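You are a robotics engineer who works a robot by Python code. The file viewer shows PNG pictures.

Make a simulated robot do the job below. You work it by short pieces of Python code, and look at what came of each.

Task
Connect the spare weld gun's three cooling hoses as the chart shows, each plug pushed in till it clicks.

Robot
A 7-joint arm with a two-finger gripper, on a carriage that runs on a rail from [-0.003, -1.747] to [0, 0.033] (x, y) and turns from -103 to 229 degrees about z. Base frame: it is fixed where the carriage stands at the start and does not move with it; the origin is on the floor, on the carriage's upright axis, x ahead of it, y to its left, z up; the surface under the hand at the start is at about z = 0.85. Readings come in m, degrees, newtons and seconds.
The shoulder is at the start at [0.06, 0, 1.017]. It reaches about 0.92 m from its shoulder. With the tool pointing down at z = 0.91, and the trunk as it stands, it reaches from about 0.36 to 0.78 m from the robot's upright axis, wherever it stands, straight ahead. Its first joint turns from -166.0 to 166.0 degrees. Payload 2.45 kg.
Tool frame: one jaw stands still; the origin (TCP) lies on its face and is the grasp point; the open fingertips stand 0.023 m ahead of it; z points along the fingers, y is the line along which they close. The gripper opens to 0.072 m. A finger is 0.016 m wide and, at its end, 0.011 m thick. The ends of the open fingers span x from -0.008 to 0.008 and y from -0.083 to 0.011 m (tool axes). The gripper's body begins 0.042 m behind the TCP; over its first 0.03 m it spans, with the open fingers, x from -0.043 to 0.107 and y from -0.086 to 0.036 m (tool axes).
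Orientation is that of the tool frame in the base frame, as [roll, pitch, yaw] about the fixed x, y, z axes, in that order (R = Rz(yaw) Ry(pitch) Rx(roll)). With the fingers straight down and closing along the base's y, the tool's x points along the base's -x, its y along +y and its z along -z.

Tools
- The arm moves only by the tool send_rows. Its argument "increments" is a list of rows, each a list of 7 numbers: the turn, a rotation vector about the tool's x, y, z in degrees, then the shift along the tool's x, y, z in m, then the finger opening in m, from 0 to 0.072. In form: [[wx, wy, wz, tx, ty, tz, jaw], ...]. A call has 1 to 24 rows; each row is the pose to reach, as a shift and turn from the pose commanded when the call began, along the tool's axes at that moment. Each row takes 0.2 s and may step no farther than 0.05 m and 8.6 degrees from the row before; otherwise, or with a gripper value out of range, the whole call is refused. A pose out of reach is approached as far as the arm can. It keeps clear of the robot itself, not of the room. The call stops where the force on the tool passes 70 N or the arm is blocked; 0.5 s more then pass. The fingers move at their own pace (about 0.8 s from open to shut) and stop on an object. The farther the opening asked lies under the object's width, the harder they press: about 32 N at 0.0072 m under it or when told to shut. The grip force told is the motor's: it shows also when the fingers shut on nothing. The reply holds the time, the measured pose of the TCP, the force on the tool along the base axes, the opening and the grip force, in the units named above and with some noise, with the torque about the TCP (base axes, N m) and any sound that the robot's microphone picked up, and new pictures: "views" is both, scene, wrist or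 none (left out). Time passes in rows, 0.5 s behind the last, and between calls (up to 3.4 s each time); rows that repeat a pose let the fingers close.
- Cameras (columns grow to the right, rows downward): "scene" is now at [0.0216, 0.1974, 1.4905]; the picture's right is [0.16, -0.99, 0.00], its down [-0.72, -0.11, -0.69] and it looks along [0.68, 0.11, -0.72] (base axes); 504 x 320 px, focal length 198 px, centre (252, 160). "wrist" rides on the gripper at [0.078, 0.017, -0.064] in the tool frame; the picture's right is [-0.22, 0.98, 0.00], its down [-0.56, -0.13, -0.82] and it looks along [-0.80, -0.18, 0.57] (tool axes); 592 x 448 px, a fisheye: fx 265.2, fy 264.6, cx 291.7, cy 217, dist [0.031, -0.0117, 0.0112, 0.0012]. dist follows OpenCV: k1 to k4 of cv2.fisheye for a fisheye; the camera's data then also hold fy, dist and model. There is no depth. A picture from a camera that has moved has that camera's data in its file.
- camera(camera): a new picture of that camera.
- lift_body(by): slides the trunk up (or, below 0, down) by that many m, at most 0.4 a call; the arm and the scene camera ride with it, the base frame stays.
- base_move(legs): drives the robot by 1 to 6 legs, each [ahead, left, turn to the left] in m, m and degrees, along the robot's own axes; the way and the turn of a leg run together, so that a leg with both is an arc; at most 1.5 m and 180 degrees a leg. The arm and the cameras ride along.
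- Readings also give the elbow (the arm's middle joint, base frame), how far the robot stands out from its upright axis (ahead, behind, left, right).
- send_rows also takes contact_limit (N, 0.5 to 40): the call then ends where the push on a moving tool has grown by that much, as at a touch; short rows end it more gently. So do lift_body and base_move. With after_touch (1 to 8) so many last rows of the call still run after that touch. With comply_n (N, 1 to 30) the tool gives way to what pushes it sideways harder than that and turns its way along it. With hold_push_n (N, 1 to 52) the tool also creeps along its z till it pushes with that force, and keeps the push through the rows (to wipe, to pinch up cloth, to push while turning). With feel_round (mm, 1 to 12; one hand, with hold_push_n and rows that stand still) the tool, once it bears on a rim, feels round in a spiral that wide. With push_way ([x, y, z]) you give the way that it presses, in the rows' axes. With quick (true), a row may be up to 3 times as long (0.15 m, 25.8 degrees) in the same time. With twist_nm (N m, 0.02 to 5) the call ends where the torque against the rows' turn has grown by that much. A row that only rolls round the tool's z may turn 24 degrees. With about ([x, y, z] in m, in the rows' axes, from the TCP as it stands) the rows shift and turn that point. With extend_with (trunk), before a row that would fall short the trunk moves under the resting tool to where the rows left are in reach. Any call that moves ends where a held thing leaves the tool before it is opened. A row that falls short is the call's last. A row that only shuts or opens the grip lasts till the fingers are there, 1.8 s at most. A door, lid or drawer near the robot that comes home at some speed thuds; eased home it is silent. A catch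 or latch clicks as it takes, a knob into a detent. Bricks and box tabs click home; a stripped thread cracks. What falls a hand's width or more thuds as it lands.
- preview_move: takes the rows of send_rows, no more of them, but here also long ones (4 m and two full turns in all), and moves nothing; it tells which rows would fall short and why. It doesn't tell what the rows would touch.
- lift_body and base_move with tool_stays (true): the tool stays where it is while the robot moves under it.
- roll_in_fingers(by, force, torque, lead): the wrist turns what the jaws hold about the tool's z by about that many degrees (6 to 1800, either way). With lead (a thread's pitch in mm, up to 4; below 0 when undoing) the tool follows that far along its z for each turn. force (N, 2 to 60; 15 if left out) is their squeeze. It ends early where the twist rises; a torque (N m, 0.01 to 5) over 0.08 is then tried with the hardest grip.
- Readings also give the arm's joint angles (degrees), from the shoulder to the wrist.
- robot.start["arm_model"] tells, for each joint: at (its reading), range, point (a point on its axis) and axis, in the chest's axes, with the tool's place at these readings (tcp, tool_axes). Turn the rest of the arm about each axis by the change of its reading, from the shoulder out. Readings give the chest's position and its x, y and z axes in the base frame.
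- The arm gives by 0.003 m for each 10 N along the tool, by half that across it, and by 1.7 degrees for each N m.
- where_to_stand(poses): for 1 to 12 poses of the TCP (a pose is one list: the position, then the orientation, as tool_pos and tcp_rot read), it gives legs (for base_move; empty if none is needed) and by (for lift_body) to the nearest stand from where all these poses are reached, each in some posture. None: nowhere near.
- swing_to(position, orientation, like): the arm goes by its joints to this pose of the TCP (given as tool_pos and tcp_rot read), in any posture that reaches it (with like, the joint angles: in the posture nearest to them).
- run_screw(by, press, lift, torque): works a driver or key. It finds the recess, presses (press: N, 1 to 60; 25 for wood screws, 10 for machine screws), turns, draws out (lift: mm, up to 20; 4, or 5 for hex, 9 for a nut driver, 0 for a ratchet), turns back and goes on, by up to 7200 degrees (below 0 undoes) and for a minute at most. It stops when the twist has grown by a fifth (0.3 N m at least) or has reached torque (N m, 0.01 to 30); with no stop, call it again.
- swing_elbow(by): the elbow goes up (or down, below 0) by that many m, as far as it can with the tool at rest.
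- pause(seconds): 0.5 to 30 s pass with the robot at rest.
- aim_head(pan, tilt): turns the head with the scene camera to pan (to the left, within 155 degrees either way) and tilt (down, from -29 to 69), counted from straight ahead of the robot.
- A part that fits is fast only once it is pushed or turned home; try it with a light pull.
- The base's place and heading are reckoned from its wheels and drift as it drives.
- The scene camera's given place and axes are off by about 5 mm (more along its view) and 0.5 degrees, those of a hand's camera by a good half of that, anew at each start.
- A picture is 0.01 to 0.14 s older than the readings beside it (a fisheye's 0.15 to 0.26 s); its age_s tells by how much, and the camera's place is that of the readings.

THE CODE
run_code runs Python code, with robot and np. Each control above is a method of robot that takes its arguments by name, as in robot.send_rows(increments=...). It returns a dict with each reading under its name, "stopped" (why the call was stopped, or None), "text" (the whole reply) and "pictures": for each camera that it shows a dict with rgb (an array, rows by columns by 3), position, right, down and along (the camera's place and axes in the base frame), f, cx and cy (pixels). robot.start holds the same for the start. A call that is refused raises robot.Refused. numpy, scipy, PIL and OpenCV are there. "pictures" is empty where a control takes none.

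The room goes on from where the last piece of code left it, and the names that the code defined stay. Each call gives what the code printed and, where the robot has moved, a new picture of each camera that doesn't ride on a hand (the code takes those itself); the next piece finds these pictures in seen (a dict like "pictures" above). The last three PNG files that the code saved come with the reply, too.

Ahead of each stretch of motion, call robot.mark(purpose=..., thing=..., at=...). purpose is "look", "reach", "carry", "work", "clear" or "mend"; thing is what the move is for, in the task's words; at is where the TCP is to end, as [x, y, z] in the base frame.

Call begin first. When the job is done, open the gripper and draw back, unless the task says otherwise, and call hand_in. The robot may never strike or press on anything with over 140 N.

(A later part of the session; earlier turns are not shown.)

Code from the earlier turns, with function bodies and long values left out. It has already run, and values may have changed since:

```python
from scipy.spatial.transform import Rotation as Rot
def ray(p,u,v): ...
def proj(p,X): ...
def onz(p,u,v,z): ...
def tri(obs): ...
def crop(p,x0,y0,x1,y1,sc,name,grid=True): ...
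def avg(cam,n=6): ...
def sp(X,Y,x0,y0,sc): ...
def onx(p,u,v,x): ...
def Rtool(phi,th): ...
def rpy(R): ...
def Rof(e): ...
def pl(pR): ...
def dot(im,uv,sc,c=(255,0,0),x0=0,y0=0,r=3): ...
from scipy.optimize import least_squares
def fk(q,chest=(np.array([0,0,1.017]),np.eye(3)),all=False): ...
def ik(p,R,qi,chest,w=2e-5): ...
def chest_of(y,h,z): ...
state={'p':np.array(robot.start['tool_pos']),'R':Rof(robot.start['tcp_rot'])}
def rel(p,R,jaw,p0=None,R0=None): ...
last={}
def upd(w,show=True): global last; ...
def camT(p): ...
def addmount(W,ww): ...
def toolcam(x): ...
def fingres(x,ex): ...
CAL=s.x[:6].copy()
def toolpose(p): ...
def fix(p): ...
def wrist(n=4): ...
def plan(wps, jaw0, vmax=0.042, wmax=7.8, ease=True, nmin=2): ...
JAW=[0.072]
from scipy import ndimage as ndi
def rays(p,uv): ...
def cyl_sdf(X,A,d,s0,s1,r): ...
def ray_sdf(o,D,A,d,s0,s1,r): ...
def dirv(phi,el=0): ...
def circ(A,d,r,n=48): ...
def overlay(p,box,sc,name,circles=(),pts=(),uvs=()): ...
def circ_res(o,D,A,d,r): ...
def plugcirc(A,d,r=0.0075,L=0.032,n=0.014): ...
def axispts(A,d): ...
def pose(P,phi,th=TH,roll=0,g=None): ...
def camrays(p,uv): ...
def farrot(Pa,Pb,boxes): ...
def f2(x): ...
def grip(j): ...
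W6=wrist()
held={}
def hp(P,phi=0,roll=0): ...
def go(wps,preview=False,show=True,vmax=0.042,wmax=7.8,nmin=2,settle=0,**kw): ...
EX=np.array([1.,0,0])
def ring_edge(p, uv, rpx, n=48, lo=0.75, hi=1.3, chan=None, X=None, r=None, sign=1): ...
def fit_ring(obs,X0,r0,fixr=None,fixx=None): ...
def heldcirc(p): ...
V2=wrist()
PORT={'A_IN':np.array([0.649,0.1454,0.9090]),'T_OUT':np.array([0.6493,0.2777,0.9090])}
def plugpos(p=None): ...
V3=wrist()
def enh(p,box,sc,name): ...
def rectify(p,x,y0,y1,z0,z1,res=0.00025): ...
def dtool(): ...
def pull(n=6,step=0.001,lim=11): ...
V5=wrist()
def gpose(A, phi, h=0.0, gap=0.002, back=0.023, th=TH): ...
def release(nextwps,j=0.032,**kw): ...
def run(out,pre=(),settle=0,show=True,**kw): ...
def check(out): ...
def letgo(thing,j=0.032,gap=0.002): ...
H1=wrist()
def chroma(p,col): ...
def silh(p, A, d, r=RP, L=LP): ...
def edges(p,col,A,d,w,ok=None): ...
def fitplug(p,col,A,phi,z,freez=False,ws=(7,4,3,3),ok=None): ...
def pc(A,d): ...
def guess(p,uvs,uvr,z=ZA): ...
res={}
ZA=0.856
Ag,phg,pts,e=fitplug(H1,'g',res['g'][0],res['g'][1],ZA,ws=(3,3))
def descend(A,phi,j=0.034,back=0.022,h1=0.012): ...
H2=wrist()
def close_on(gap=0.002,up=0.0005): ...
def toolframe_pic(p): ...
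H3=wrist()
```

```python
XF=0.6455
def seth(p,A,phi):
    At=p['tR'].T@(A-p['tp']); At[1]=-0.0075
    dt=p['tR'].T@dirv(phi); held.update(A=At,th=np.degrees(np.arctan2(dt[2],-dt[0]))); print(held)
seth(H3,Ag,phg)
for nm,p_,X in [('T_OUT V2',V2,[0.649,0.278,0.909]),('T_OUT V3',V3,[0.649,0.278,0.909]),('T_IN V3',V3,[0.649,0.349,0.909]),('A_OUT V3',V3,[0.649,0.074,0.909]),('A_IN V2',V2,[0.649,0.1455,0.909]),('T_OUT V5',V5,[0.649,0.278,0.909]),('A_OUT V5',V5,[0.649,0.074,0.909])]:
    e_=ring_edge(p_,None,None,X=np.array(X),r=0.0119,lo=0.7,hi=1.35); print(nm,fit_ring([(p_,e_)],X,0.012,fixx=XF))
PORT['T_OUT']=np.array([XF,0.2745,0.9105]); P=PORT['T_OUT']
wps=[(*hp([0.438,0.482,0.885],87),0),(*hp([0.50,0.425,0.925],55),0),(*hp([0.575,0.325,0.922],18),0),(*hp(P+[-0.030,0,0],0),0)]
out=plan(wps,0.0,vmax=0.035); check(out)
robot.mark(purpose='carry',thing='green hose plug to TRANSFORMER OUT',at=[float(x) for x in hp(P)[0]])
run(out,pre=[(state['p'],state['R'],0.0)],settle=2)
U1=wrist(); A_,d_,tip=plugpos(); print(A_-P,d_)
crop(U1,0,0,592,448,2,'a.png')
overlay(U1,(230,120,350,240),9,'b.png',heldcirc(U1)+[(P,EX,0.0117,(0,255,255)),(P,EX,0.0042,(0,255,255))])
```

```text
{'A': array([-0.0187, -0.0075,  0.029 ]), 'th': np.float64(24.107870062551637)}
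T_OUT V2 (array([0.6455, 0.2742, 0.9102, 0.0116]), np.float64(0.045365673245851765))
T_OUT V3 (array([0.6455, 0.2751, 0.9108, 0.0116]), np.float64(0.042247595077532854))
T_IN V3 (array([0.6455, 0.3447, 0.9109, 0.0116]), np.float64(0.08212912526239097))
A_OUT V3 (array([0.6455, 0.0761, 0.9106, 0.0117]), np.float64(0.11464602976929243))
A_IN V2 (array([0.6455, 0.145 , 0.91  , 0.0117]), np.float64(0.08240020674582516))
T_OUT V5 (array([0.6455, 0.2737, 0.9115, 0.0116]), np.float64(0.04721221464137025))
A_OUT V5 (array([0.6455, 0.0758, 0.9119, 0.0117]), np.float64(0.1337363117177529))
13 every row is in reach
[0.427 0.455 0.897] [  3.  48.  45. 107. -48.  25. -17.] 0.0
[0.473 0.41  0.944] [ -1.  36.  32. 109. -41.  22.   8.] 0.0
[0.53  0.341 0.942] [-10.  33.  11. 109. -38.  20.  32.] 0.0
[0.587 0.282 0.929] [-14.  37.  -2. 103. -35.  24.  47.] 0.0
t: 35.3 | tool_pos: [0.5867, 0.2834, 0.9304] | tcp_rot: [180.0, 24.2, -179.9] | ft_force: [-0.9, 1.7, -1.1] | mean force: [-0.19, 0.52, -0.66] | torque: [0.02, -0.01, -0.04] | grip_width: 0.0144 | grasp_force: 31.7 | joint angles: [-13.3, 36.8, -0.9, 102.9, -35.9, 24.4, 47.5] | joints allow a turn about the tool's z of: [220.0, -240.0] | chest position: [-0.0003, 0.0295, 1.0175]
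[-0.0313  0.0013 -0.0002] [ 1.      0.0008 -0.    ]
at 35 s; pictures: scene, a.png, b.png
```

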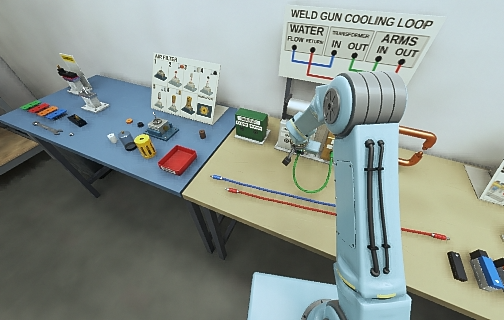

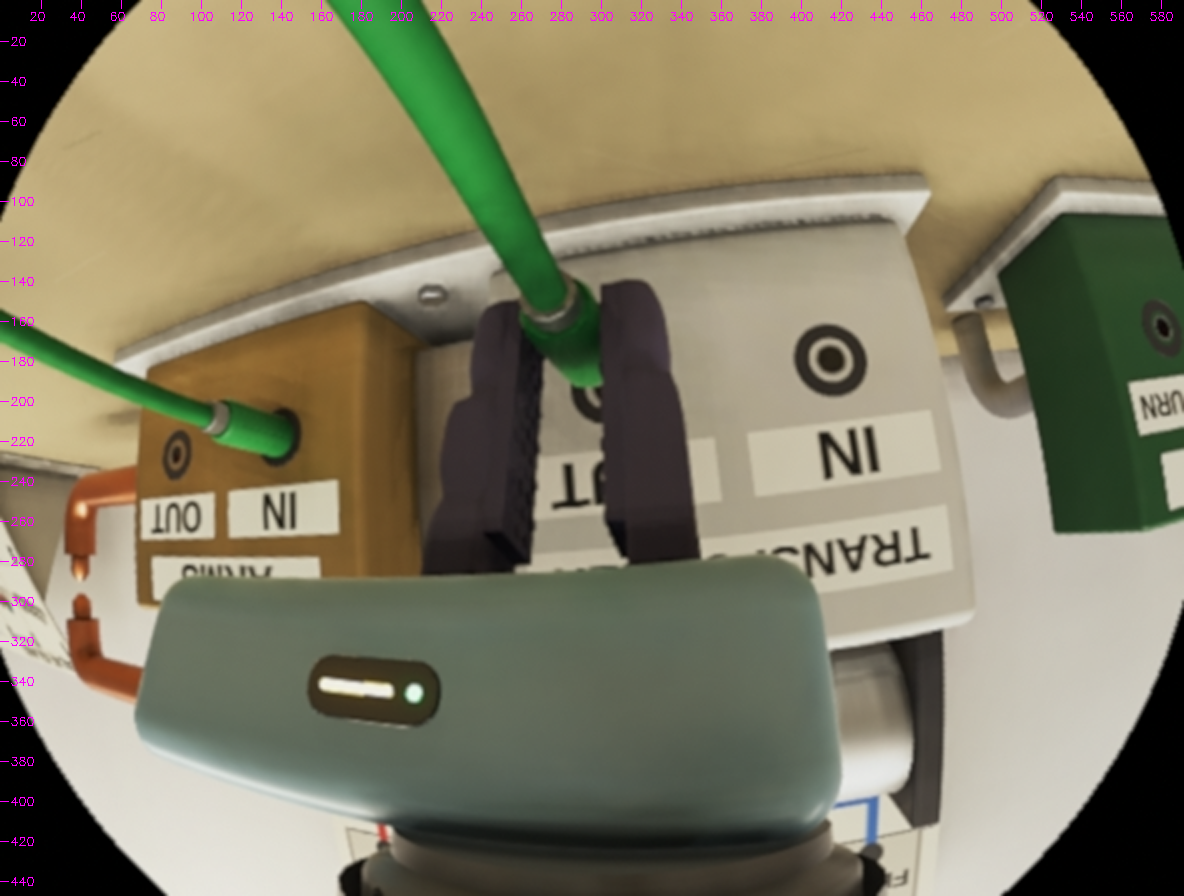

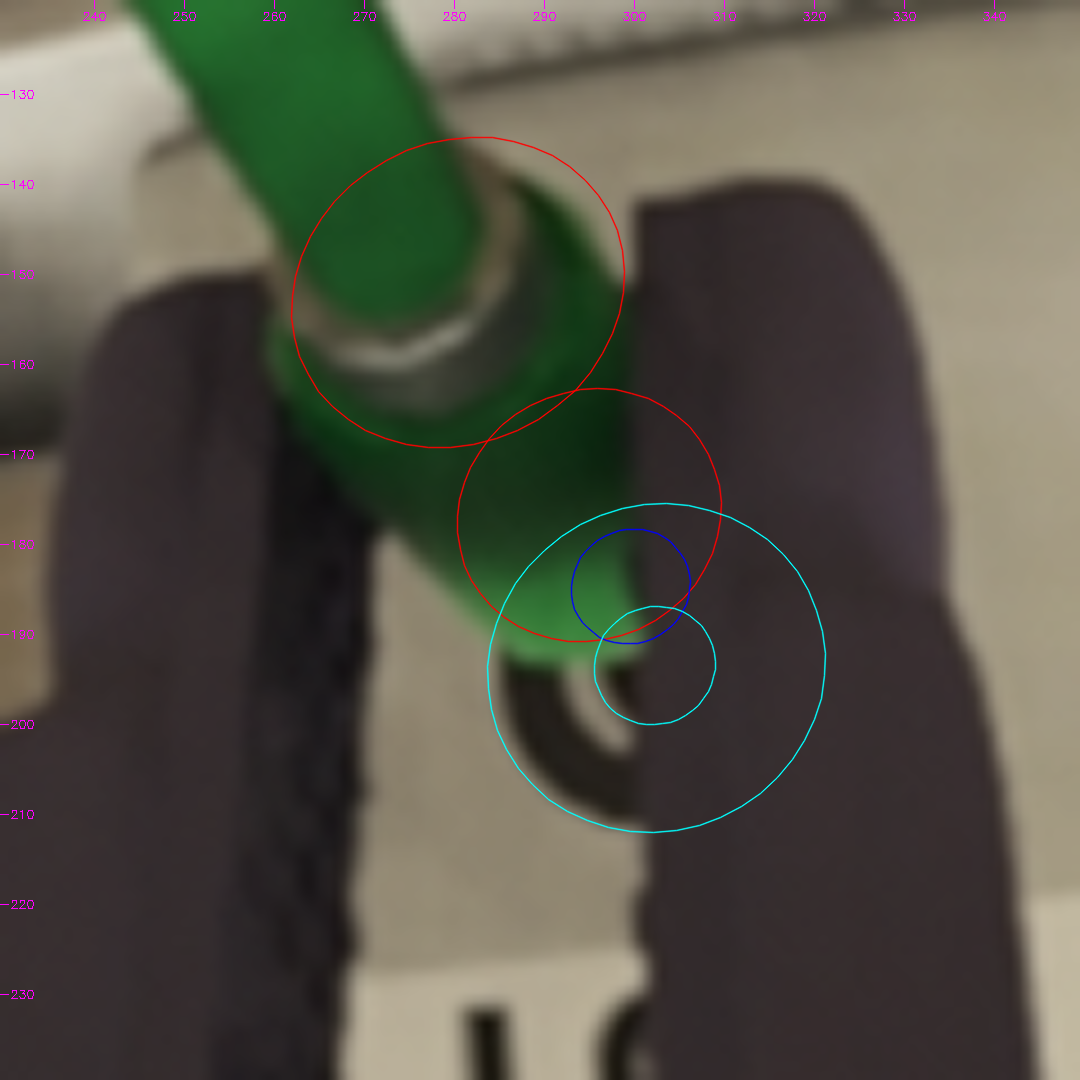

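```python
TC=toolcam(CAL)
def edge_refine(p,uvs,c,w=2.5):
    # snap hand-picked points to the strongest colour step along the normal
    out=[];im=p['rgb'].astype(float)
    for uv,n in zip(uvs,c):
        n=np.array(n,float);n/=np.linalg.norm(n);k=np.linspace(-w,w,41);P_=np.array(uv)+k[:,None]*n
        v=np.stack([ndi.map_coordinates(im[...,i],[P_[:,1],P_[:,0]],order=3) for i in range(3)],1)
        ax=v[-1]-v[0];t=(v-v[0])@ax/(ax@ax);j=max(1,np.argmax(t>=.5))
        out.append(np.array(uv)+(k[j-1]+(k[j]-k[j-1])*(.5-t[j-1])/(t[j]-t[j-1]))*n)
    return np.array(out)
def fit_inhand(uvs,th0,along=None,y=None,r=0.0078,L=0.031,sth=1.0):
    D=rays(TC,uvs)
    def mk(x):
        t0=np.radians(24); A=x[0]*np.array([-np.cos(t0),0,np.sin(t0)])+x[1]*np.array([np.sin(t0),0,np.cos(t0)])+[0,x[2],0]
        t=np.radians(x[3]); return A,np.array([-np.cos(t),0,np.sin(t)])
    def f(x):
        A,d=mk(x); r_=[1000*ray_sdf(TC['position'],D,A,d,-L,0,r)/0.15,[(x[3]-th0)/sth]]
        if along is not None: r_.append([(x[0]-along[0])/along[1]])
        if y is not None: r_.append([(x[2]-y[0])/y[1]])
        return np.concatenate(r_)
    s=least_squares(f,[0.03,0.018,-0.0075,th0],x_scale=[.001,.001,.001,1]); return s.x,mk(s.x)[0],s.fun.round(1)
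p1=edge_refine(V2,[(274,179.5),(278,184.5),(283,191),(288,195.5),(294,196.7),(298,196),(292,146),(295,148),(297.5,150.5)],[(-1,.8)]*3+[(-.5,1),(0,1),(.2,1)]+[(.6,-1),(.8,-1),(1,-1)])
p2=edge_refine(U1,[(274,181),(278,185),(283,190),(287,192.5),(292,194),(297,193.3),(289,140),(293,143),(296.5,148)],[(-1,1)]*3+[(-.5,1),(0,1),(.2,1)]+[(.6,-1),(1,-1),(1,-.7)])
print('1st, free',fit_inhand(p1,23.9)); print('1st, along 33',fit_inhand(p1,23.9,along=(0.033,1e-4)))
print('2nd, free',fit_inhand(p2,24.1))
y1=fit_inhand(p1,23.9,along=(0.033,1e-4))[0][2]
print('2nd, same y',fit_inhand(p2,24.1,y=(y1,1e-4)))
print('2nd, along 28.9',fit_inhand(p2,24.1,along=(0.0289,1e-4)))
t0=np.radians(24);B=np.array([[-np.cos(t0),0,np.sin(t0)],[np.sin(t0),0,np.cos(t0)],[0,1,0]])
print('seated truth',B@(V5['tR'].T@(np.array([XF,0.1448,0.9117])-V5['tp'])),'old model',B@held['A'])
eI=ring_edge(U1,None,None,X=np.array([XF,0.3447,0.9105]),r=0.0117); print('T_IN',fit_ring([(U1,eI)],[XF,.3447,.91],0.012,fixx=XF),fit_ring([(U1,eI)],[XF,.3447,.91],0.012,fixr=0.01168))
eO=ring_edge(U1,None,None,n=96,X=P,r=0.0117,lo=0.8,hi=1.2); eO=eO[(eO[:,0]<298)&(eO[:,1]>196)]; print('T_OUT',fit_ring([(U1,eO)],P,0.012,fixx=XF,fixr=0.01168))
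overlay(U1,(230,120,350,240),9,'a.png',uvs=np.vstack([p2,eO]));overlay(V2,(230,120,350,240),9,'b.png',uvs=p1)
```

```text
1st, free (array([ 0.0394,  0.0191, -0.0092, 21.7032]), array([-0.0282, -0.0092,  0.0334]), array([-1.4, -1.1,  1.9,  0.6,  0.1, -0.3,  0.2, -0.1, -0.3, -2.2]))
1st, along 33 (array([ 0.033 ,  0.0173, -0.008 , 24.4587]), array([-0.0231, -0.008 ,  0.0293]), array([-4.2, -2.7,  1.9,  1.1,  0.1, -0.7, -1.2, -1.6, -2.1,  0.6,  0.4]))
2nd, free (array([ 0.0323,  0.0188, -0.0087, 24.1293]), array([-0.0219, -0.0087,  0.0304]), array([ 0.6, -0.5, -2.2,  0.6,  1. ,  0. ,  1.1, -0.6, -1.3,  0. ]))
2nd, same y (array([ 0.0296,  0.018 , -0.008 , 25.6437]), array([-0.0197, -0.008 ,  0.0285]), array([-0.2, -0.6, -1.6,  0.8,  0.7, -0.6,  1. , -1. , -2.5,  1.5, -0.8]))
2nd, along 28.9 (array([ 0.0289,  0.0179, -0.0081, 25.7517]), array([-0.0192, -0.0081,  0.0281]), array([-0.9, -1.2, -2. ,  0.8,  1.1, -0.1,  0.5, -1.1, -2.1,  1.7,  0.2]))
seated truth [ 0.0329  0.0173 -0.0084] old model [ 0.0289  0.0189 -0.0075]
T_IN (array([0.6455, 0.345 , 0.9105, 0.0116]), np.float64(0.049601318026433125)) (array([0.646 , 0.3452, 0.9104, 0.0117]), np.float64(0.049378052568362085))
T_OUT (array([0.6455, 0.2755, 0.9105, 0.0117]), np.float64(0.020085892956803533))
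at 35 s; pictures: a.png, b.png
```

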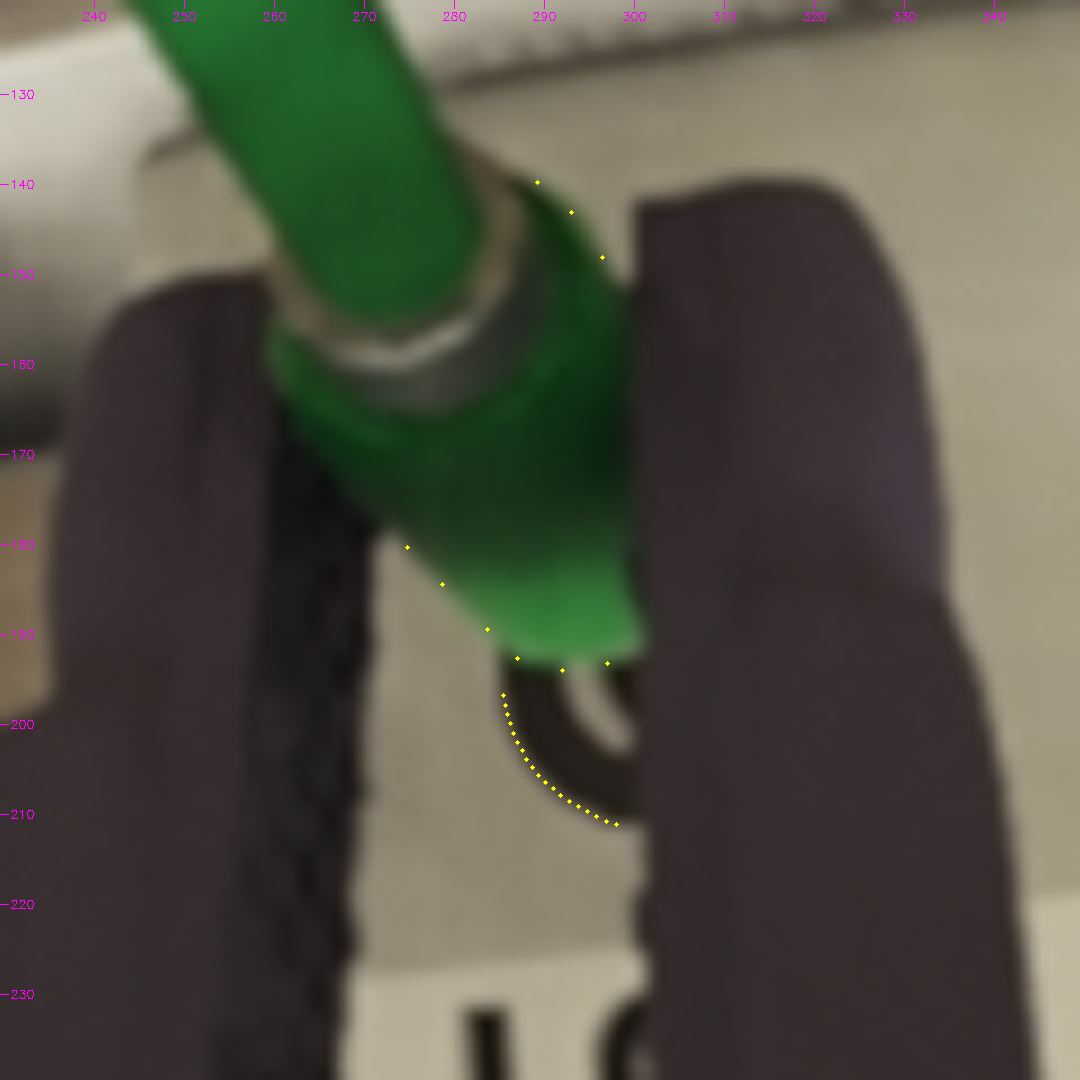

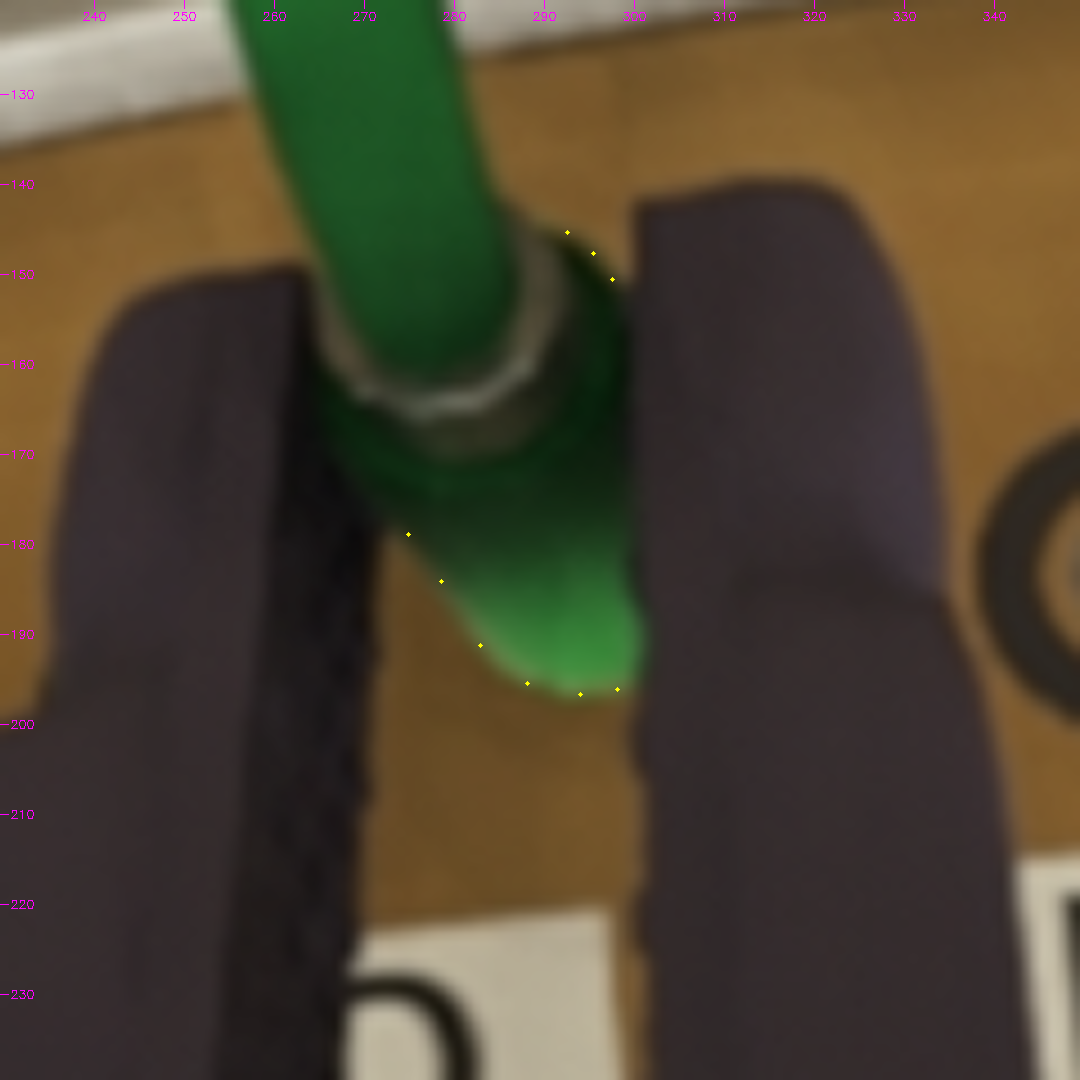

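```python
def sethand(along,down,y,th): held.update(A=B.T@np.array([along,down,y]),th=th)
sethand(0.028,0.0177,-0.0082,24.3)
PORT['T_OUT']=np.array([XF,0.2753,0.9105]); P=PORT['T_OUT']; PORT['T_IN']=np.array([XF,0.3450,0.9105])
def insert(P,roll=0,lim=18,over=0.007,thing=''):
    robot.mark(purpose='work',thing=thing,at=[float(x) for x in hp(P,0,roll)[0]])
    A_,d_,_=plugpos(); x0=A_[0]-P[0]
    # keep the present turn of the hand when it is within a degree
    Rw=hp(P,0,roll)[1]; R=state['R'] if np.degrees(Rot.from_matrix(Rw.T@state['R']).magnitude())<0.8 else Rw
    xs=[x0+(-0.019-x0)*k for k in (0.4,0.8)]+list(np.arange(-0.019,over+1e-6,0.0026))
    out=[]
    for i,x in enumerate(xs):
        off=(A_-P)*[0,1,1]*(0.4 if i==0 else 0)
        out.append((P+off+[x,0,0]-R@held['A'],R,0.0))
    return run(out,contact_limit=lim)
w=insert(P,thing='green hose plug into TRANSFORMER OUT')
U2=wrist(); A_,d_,tip=plugpos(); print('shoulder-port',A_-P,d_)
overlay(U2,(230,120,350,240),9,'a.png',heldcirc(U2)+[(P,EX,0.0117,(0,255,255))])
```

```text
t: 38.7 | tool_pos: [0.6185, 0.2844, 0.9284] | tcp_rot: [179.8, 23.6, 179.8] | ft_force: [-4.4, 0.8, -0.2] | torque: [0.03, -0.02, -0.01] | grip_width: 0.0144 | grasp_force: 32.2 | joint angles: [-9.6, 40.2, 2.1, 95.8, -34.9, 29.0, 41.8] | joints allow a turn about the tool's z of: [220.0, -230.0] | chest position: [-0.0004, 0.0295, 1.0175] | heard: snap | stopped in row 13: the force on the tool changed by as much as was asked; the commanded pose now lies on the row's line, as far along as the tool got
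STOPPED stopped in row 13: the force on the tool changed by as much as was asked; the commanded pose now lies on the row's line, as far along as the tool got
shoulder-port [0.0019 0.0009 0.0002] [ 0.9999 -0.0034 -0.014 ]
at 39 s; pictures: scene, a.png
```

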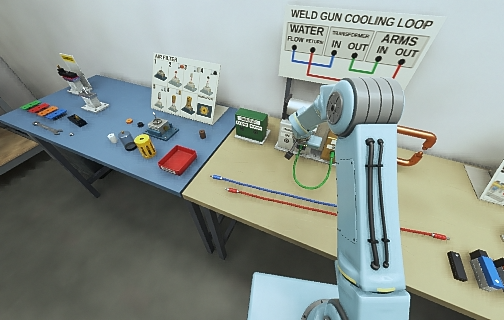

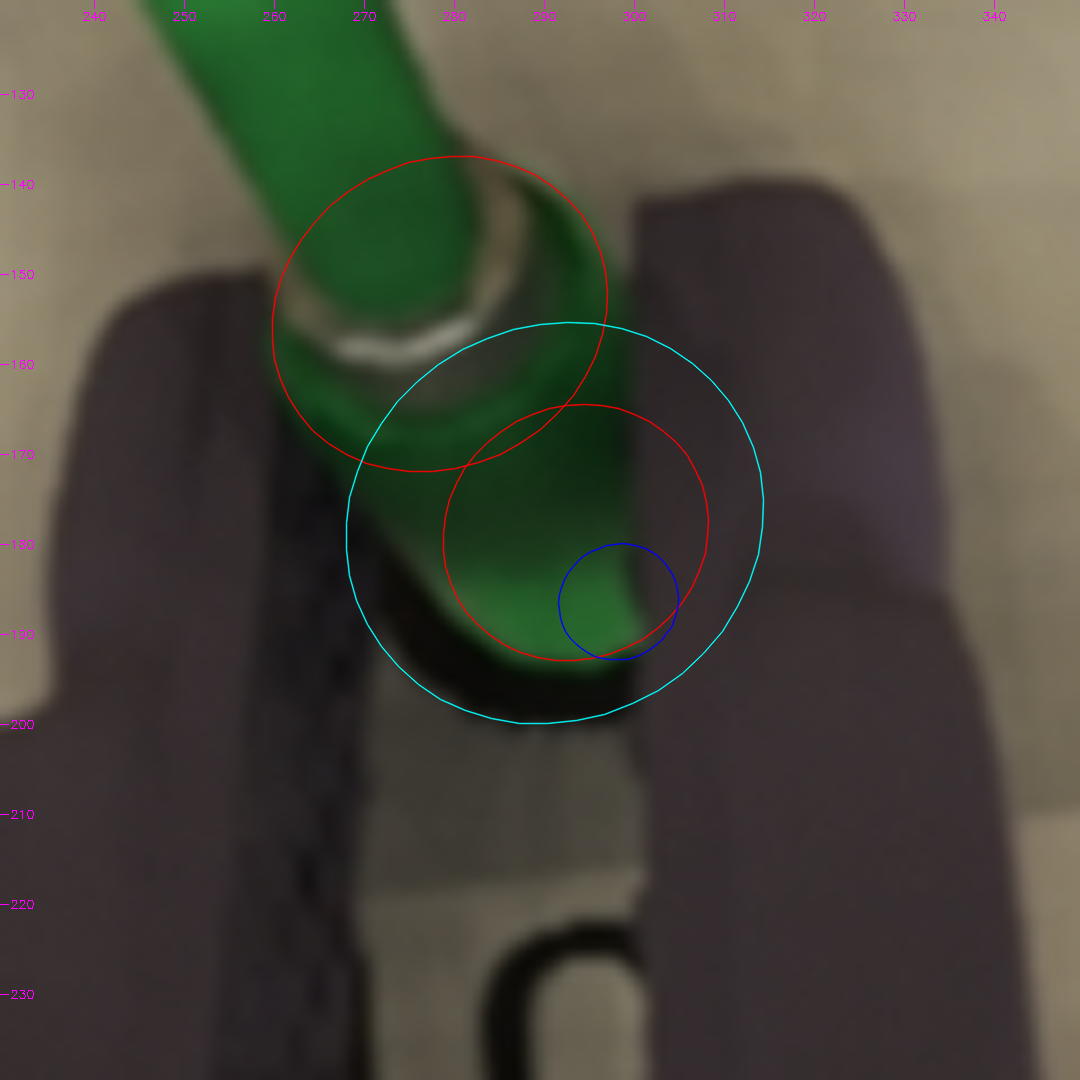

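```python
w=pull()
U3=wrist(); print('moved',U3['tp']-U2['tp'])
print('seated',B@(U3['tR'].T@(P-U3['tp'])))
overlay(U3,(230,120,350,240),6,'a.png',heldcirc(U3)+[(P,EX,0.0117,(0,255,255))])
Sx=avg('scene',3);crop(Sx,150,110,380,230,6,'b.png')
print('tray',onz(Sx,196,153,0.87),onz(Sx,180,172,0.87))
```

```text
t: 40.5 | tool_pos: [0.618, 0.283, 0.9288] | tcp_rot: [179.6, 24.6, -179.8] | ft_force: [2.2, 1.1, 0.6] | torque: [0.02, -0.05, 0.02] | grip_width: 0.0144 | grasp_force: 31.9 | joint angles: [-10.4, 39.9, 1.0, 96.7, -35.2, 27.0, 43.1] | joints allow a turn about the tool's z of: [220.0, -230.0] | chest position: [-0.0001, 0.0295, 1.0175] | stopped in row 6: the force on the tool changed by as much as was asked; the commanded pose now lies on the row's line, as far along as the tool got
moved [-0.0005 -0.0016 -0.0014]
seated [ 0.0262  0.017  -0.0077]
tray [0.4467 0.7113 0.87  ] [0.3276 0.7065 0.87  ]
at 40 s; pictures: scene, a.png, b.png
```

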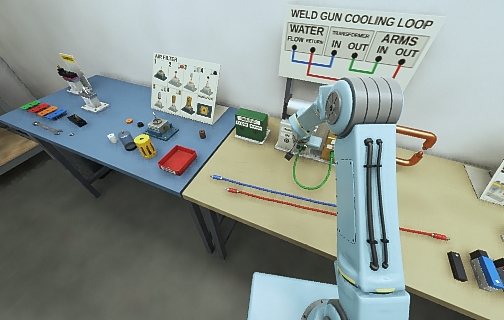

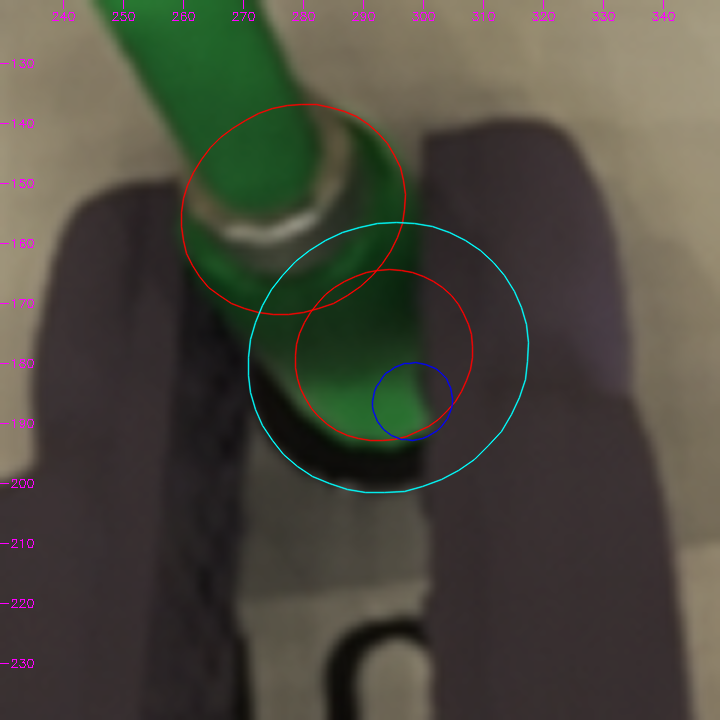

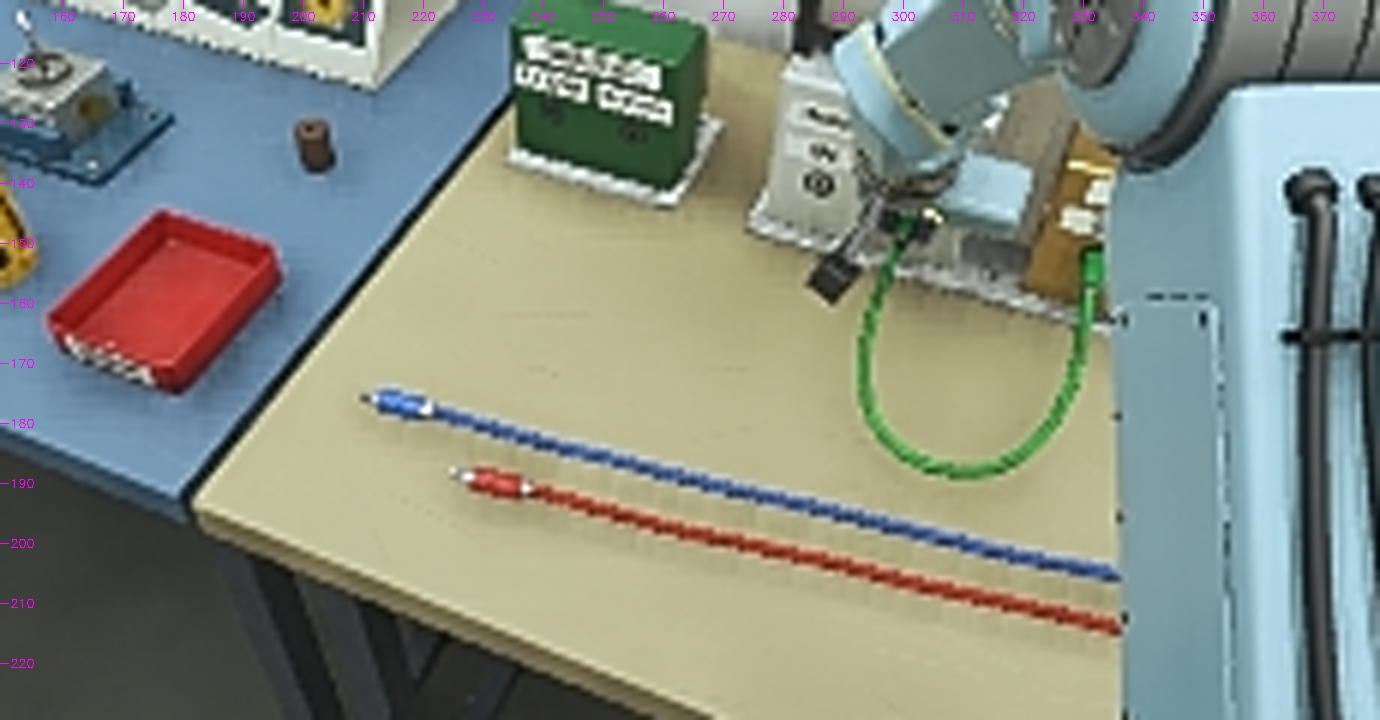

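```python
ZA=0.8578
Ab,phb,_,_=fitplug(H1,'b',res['b'][0],res['b'][1],ZA,ws=(3,3)); print(Ab,phb)
letgo('green hose plug in TRANSFORMER OUT')
robot.mark(purpose='reach',thing='blue hose, left plug',at=[float(x) for x in gpose(Ab,phb)[0]])
wps=[(*pose([0.55,0.33,0.985],25),0.032),(*gpose(Ab,phb,0.05,back=0.022),0.034)]
out=plan(wps,JAW[0]); check(out)
run(out,settle=2)
H4=wrist()
Ab,phb,pts,e=fitplug(H4,'b',Ab,phb,ZA,ws=(8,5,3,3)); print(Ab,phb,len(pts),e)
crop(H4,0,0,592,448,2,'a.png'); overlay(H4,(220,0,380,170),6,'b.png',pc(Ab,dirv(phb)),uvs=pts)
```

```text
[0.3752 0.5651 0.8578] 96.97759337938477
t: 42.0 | tool_pos: [0.5999, 0.2837, 0.9687] | tcp_rot: [179.8, 24.2, 179.8] | ft_force: [0.1, 0.0, -0.1] | torque: [0.02, 0.01, 0.02] | grip_width: 0.0318 | grasp_force: 0.0 | joint angles: [-10.7, 34.7, 2.1, 98.5, -34.6, 31.8, 40.7] | joints allow a turn about the tool's z of: [220.0, -230.0] | chest position: [-0.0, 0.0295, 1.0175]
13 every row is in reach
[0.589 0.293 0.977] [-10.  33.   4. 100. -35.  31.  37.] 0.0
[0.509 0.363 1.002] [ -2.  28.  24. 107. -33.  29.  12.] 0.0
[0.43  0.451 0.979] [ -1.  35.  40. 107. -36.  29.  -8.] 0.0
[0.369 0.535 0.925] [ -8.  47.  45. 100. -42.  32. -25.] 0.0
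t: 45.3 | tool_pos: [0.3687, 0.5355, 0.9264] | tcp_rot: [179.1, 24.1, -83.7] | ft_force: [0.2, -0.5, 0.0] | mean force: [-0.26, -0.18, -0.25] | torque: [-0.01, 0.01, 0.0] | grip_width: 0.0334 | grasp_force: 0.1 | joint angles: [-8.0, 47.2, 45.3, 99.8, -40.3, 32.6, -25.9] | joints allow a turn about the tool's z of: [300.0, -160.0] | chest position: [-0.0002, 0.0295, 1.0178]
[0.3739 0.5663 0.8578] 96.552732007826 58 0.451892080767193
at 45 s; pictures: scene, a.png, b.png
```

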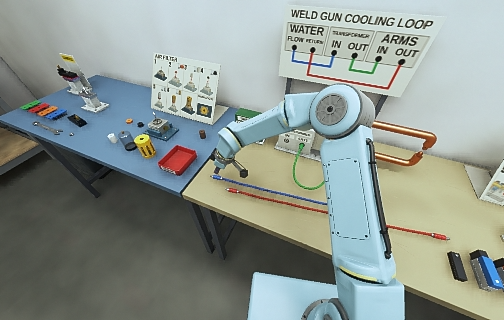

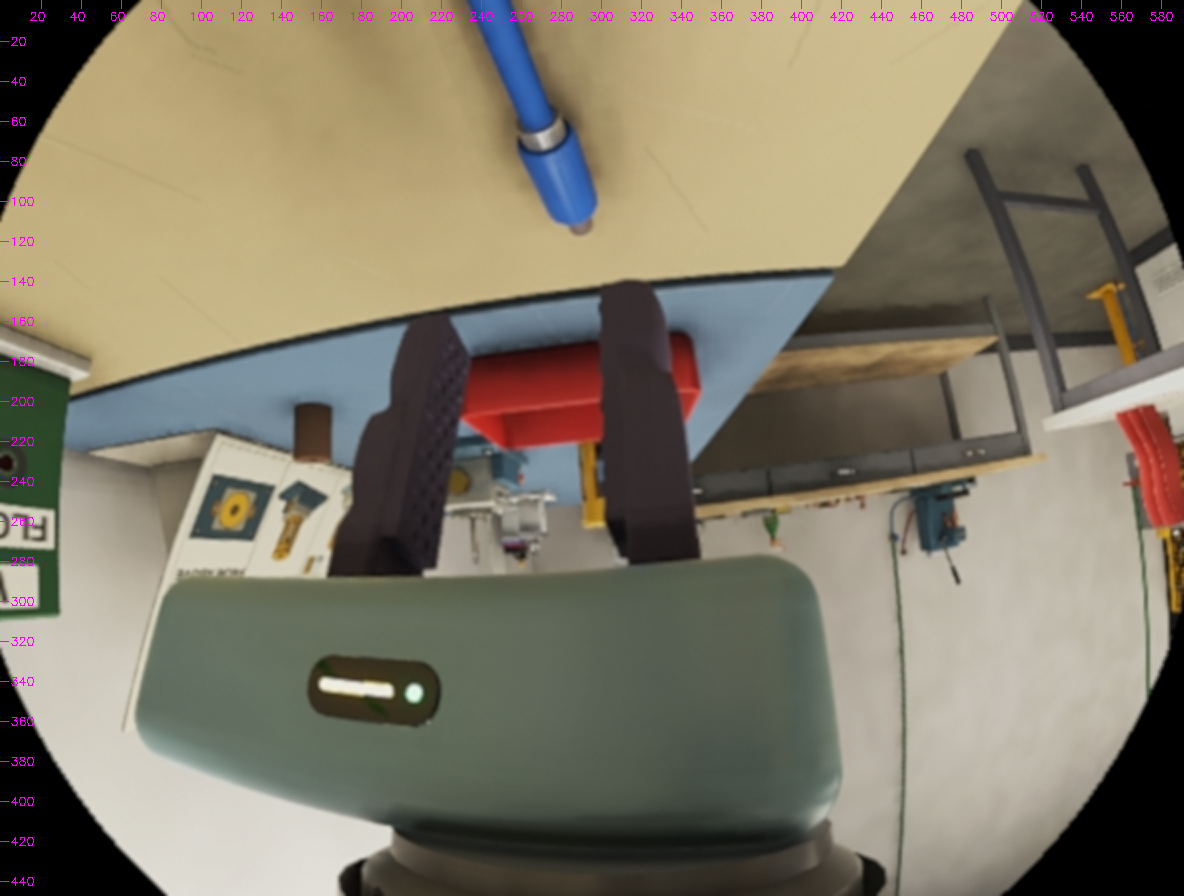

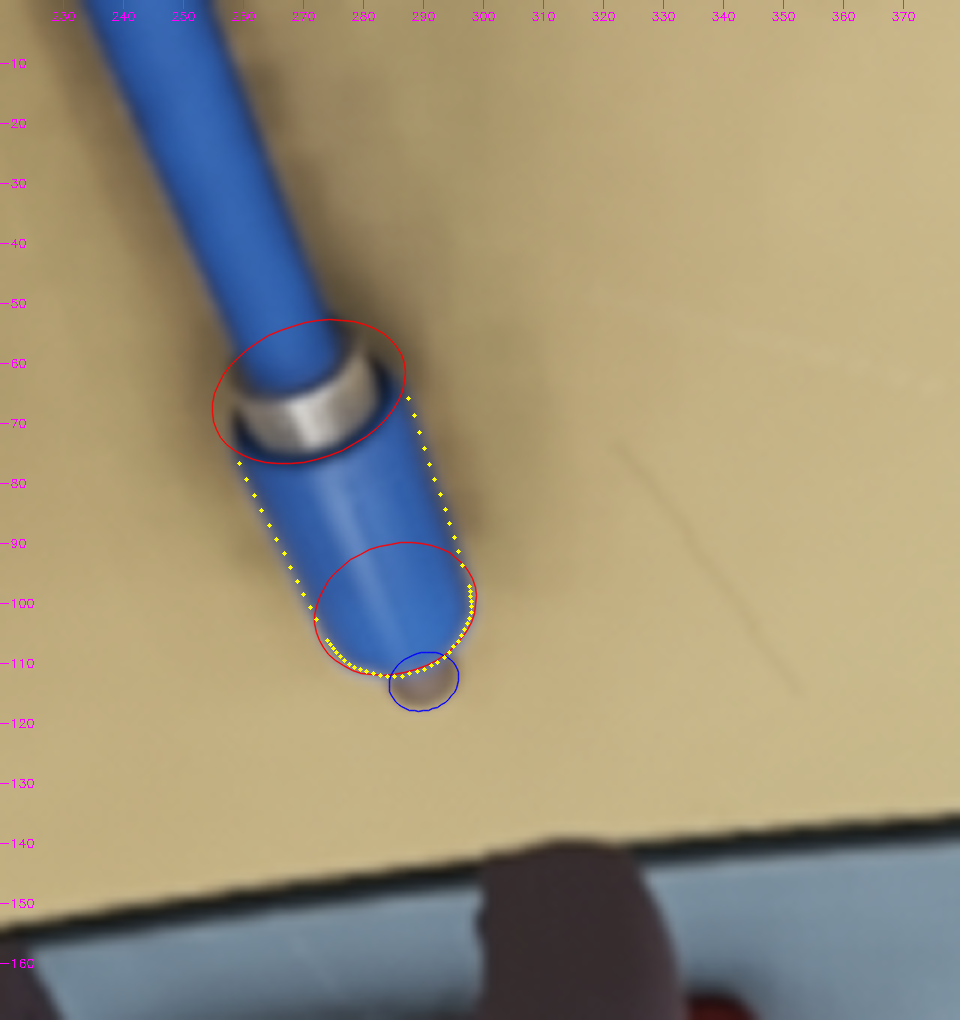

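```python
RP=0.0076
def grasp(A,phi,j=0.034,back=0.022,h=0.0003,gap=0.002):
    go([(*gpose(A,phi,0.022,gap,back),j),(*gpose(A,phi,h,gap,back),j)],vmax=0.013)
    Hh=wrist(2); print('open: tip low',(Hh['tp']+Hh['tR']@[0.008,0,0.023])[2],'plug in tool (along,down,y)',B@(Hh['tR'].T@(A-Hh['tp'])))
    return Hh
H5=grasp(Ab,phb)
overlay(H5,(210,100,350,220),7,'a.png',pc(Ab,dirv(phb)))
yt=(H5['tR'].T@(Ab-H5['tp']))[1]
if -0.014<yt<-0.0075 and abs(last['ft_force'][2])<5:
    grip(0.0)
    H6=wrist(); seth(H6,Ab,phb); overlay(H6,(230,120,330,215),9,'b.png',heldcirc(H6))
```

```text
t: 46.7 | tool_pos: [0.3688, 0.5363, 0.8754] | tcp_rot: [-179.5, 24.0, -83.3] | ft_force: [-0.2, -0.9, -0.6] | torque: [-0.01, 0.01, 0.0] | grip_width: 0.0334 | grasp_force: 0.0 | joint angles: [-11.9, 50.4, 39.3, 101.3, -42.2, 24.4, -21.0] | joints allow a turn about the tool's z of: [290.0, -170.0] | chest position: [-0.0002, 0.0294, 1.0178]
open: tip low 0.851496182015218 plug in tool (along,down,y) [ 0.0302  0.018  -0.0091]
t: 47.4 | tool_pos: [0.3688, 0.5363, 0.8752] | tcp_rot: [-179.5, 24.0, -83.3] | ft_force: [-0.2, -0.2, -0.3] | mean force: [0.04, -0.28, 0.01] | torque: [-0.01, -0.02, 0.02] | grip_width: 0.0145 | grasp_force: 32.4 | joint angles: [-11.9, 50.5, 39.3, 101.3, -42.2, 24.4, -21.0] | joints allow a turn about the tool's z of: [290.0, -170.0] | chest position: [-0.0002, 0.0294, 1.0178]
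{'A': array([-0.0203, -0.0075,  0.0286]), 'th': np.float64(23.869923601694595)}
at 47 s; pictures: scene, a.png, b.png
```

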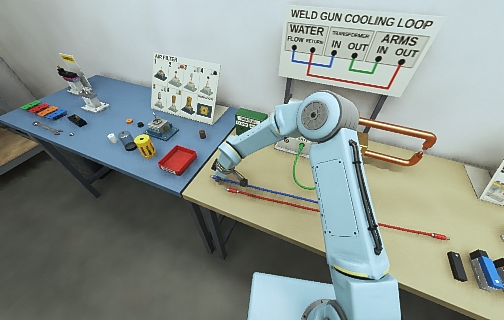

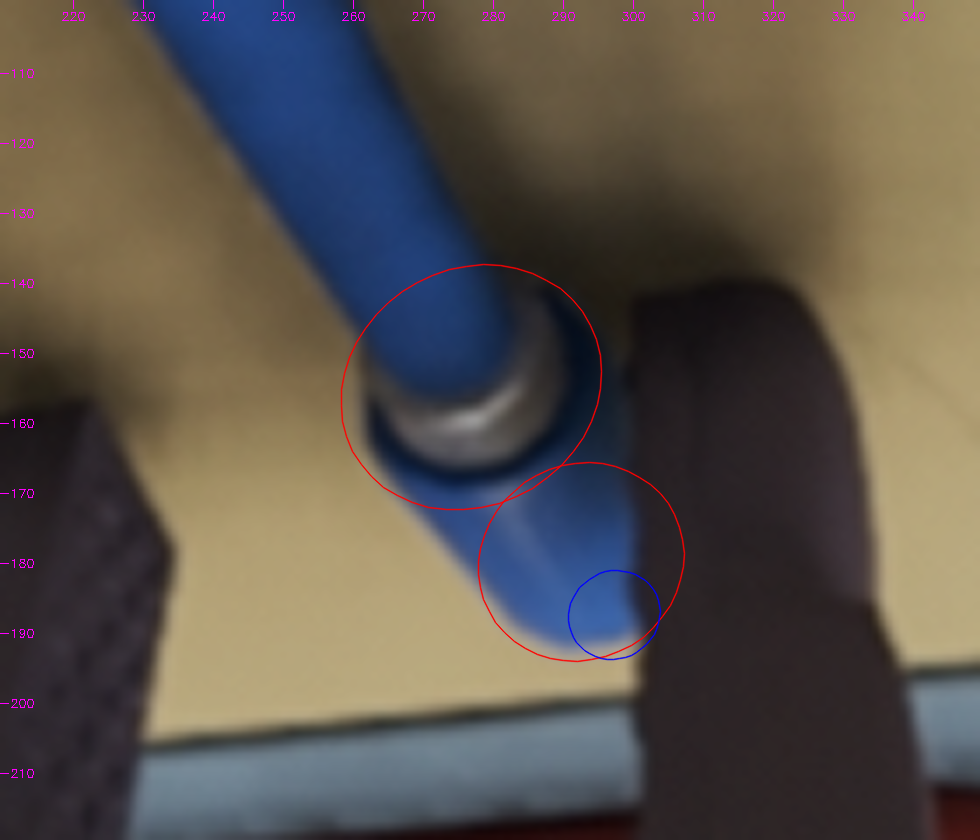

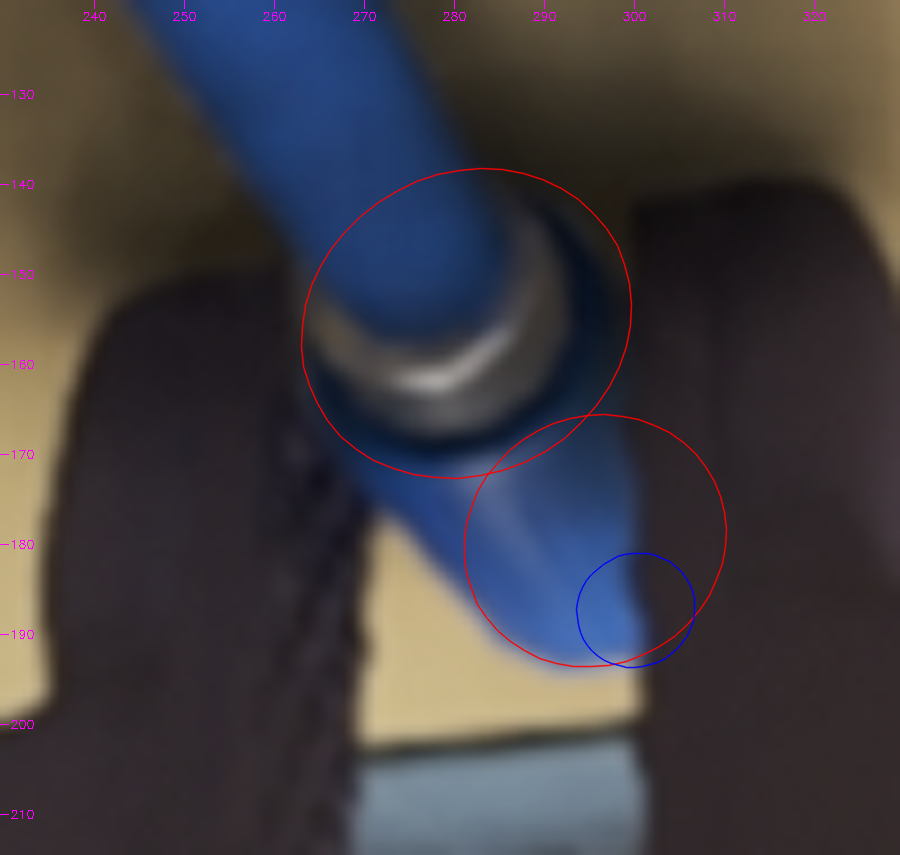

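```python
print(tri([(H1,43,223.5),(U1,581,163)]),tri([(H1,96.5,234),(H4,3,231)]))
print(onx(H1,43,223.5,XF),onx(H1,96.5,234,XF),onx(U1,581,163,XF))
PORT['FLOW']=np.array([XF,0.566,0.9105]);PORT['RET']=np.array([XF,0.496,0.9105]);P=PORT['FLOW']
ROLL=10
wps=[(*hp([0.378,0.568,0.885],93),0),(*hp([0.46,0.585,0.92],58,3),0),(*hp([0.55,0.58,0.922],20,8),0),(*hp(P+[-0.036,0,0],0,ROLL),0)]
out=plan(wps,0.0,vmax=0.035); check(out+[(*hp(P+[0.008,0,0],0,ROLL),0)])
```

```text
(array([0.6491, 0.4991, 0.9091]), [array([ 0. , -0.2]), array([0. , 0.2])]) (array([0.6495, 0.5701, 0.9084]), [array([ 0. , -0.1]), array([-0. ,  0.1])])
[0.6455 0.4969 0.91  ] [0.6455 0.5665 0.9093] [0.6455 0.4945 0.91  ]
14 every row is in reach
[0.371 0.537 0.899] [-11.  48.  40. 101. -41.  27. -20.] 0.0
[0.433 0.562 0.938] [-21.  45.  26.  90. -35.  31.   5.] 0.0
[0.503 0.574 0.941] [-30.  49.  10.  77. -31.  37.  31.] 0.0
[0.579 0.57  0.929] [-33.  57.  -0.  59. -29.  48.  48.] 0.0
[0.623 0.57  0.929] [-30.  64.   1.  46. -30.  56.  40.] 0.0
at 47 s; pictures: scene
```

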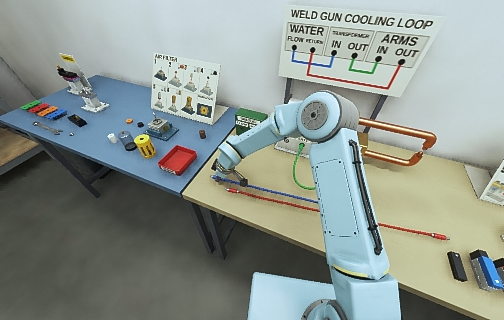

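```python
robot.mark(purpose='carry',thing='blue hose plug to WATER FLOW',at=[float(x) for x in hp(P,0,ROLL)[0]])
run(out,settle=2)
F1=wrist(); A_,d_,tip=plugpos(); print(A_-P,d_)
crop(F1,0,0,592,448,2,'a.png')
overlay(F1,(230,120,350,240),9,'b.png',heldcirc(F1)+[(P,EX,0.0117,(0,255,255)),(P,EX,0.0042,(0,255,255))])
Sx=avg('scene',3);crop(Sx,190,100,400,240,6,'c.png')
```

```text
t: 50.7 | tool_pos: [0.5784, 0.5712, 0.9294] | tcp_rot: [168.8, 23.4, 175.4] | ft_force: [0.0, 0.2, -0.4] | mean force: [-0.17, 0.14, -0.17] | torque: [0.02, -0.03, 0.04] | grip_width: 0.0145 | grasp_force: 31.8 | joint angles: [-33.5, 57.3, -0.9, 59.1, -28.3, 48.0, 47.7] | joints allow a turn about the tool's z of: [170.0, -230.0] | chest position: [-0.0008, 0.0285, 1.0148]
[-0.0369  0.003   0.0005] [ 1.     -0.0017 -0.0033]
at 51 s; pictures: scene, a.png, b.png, c.png
```

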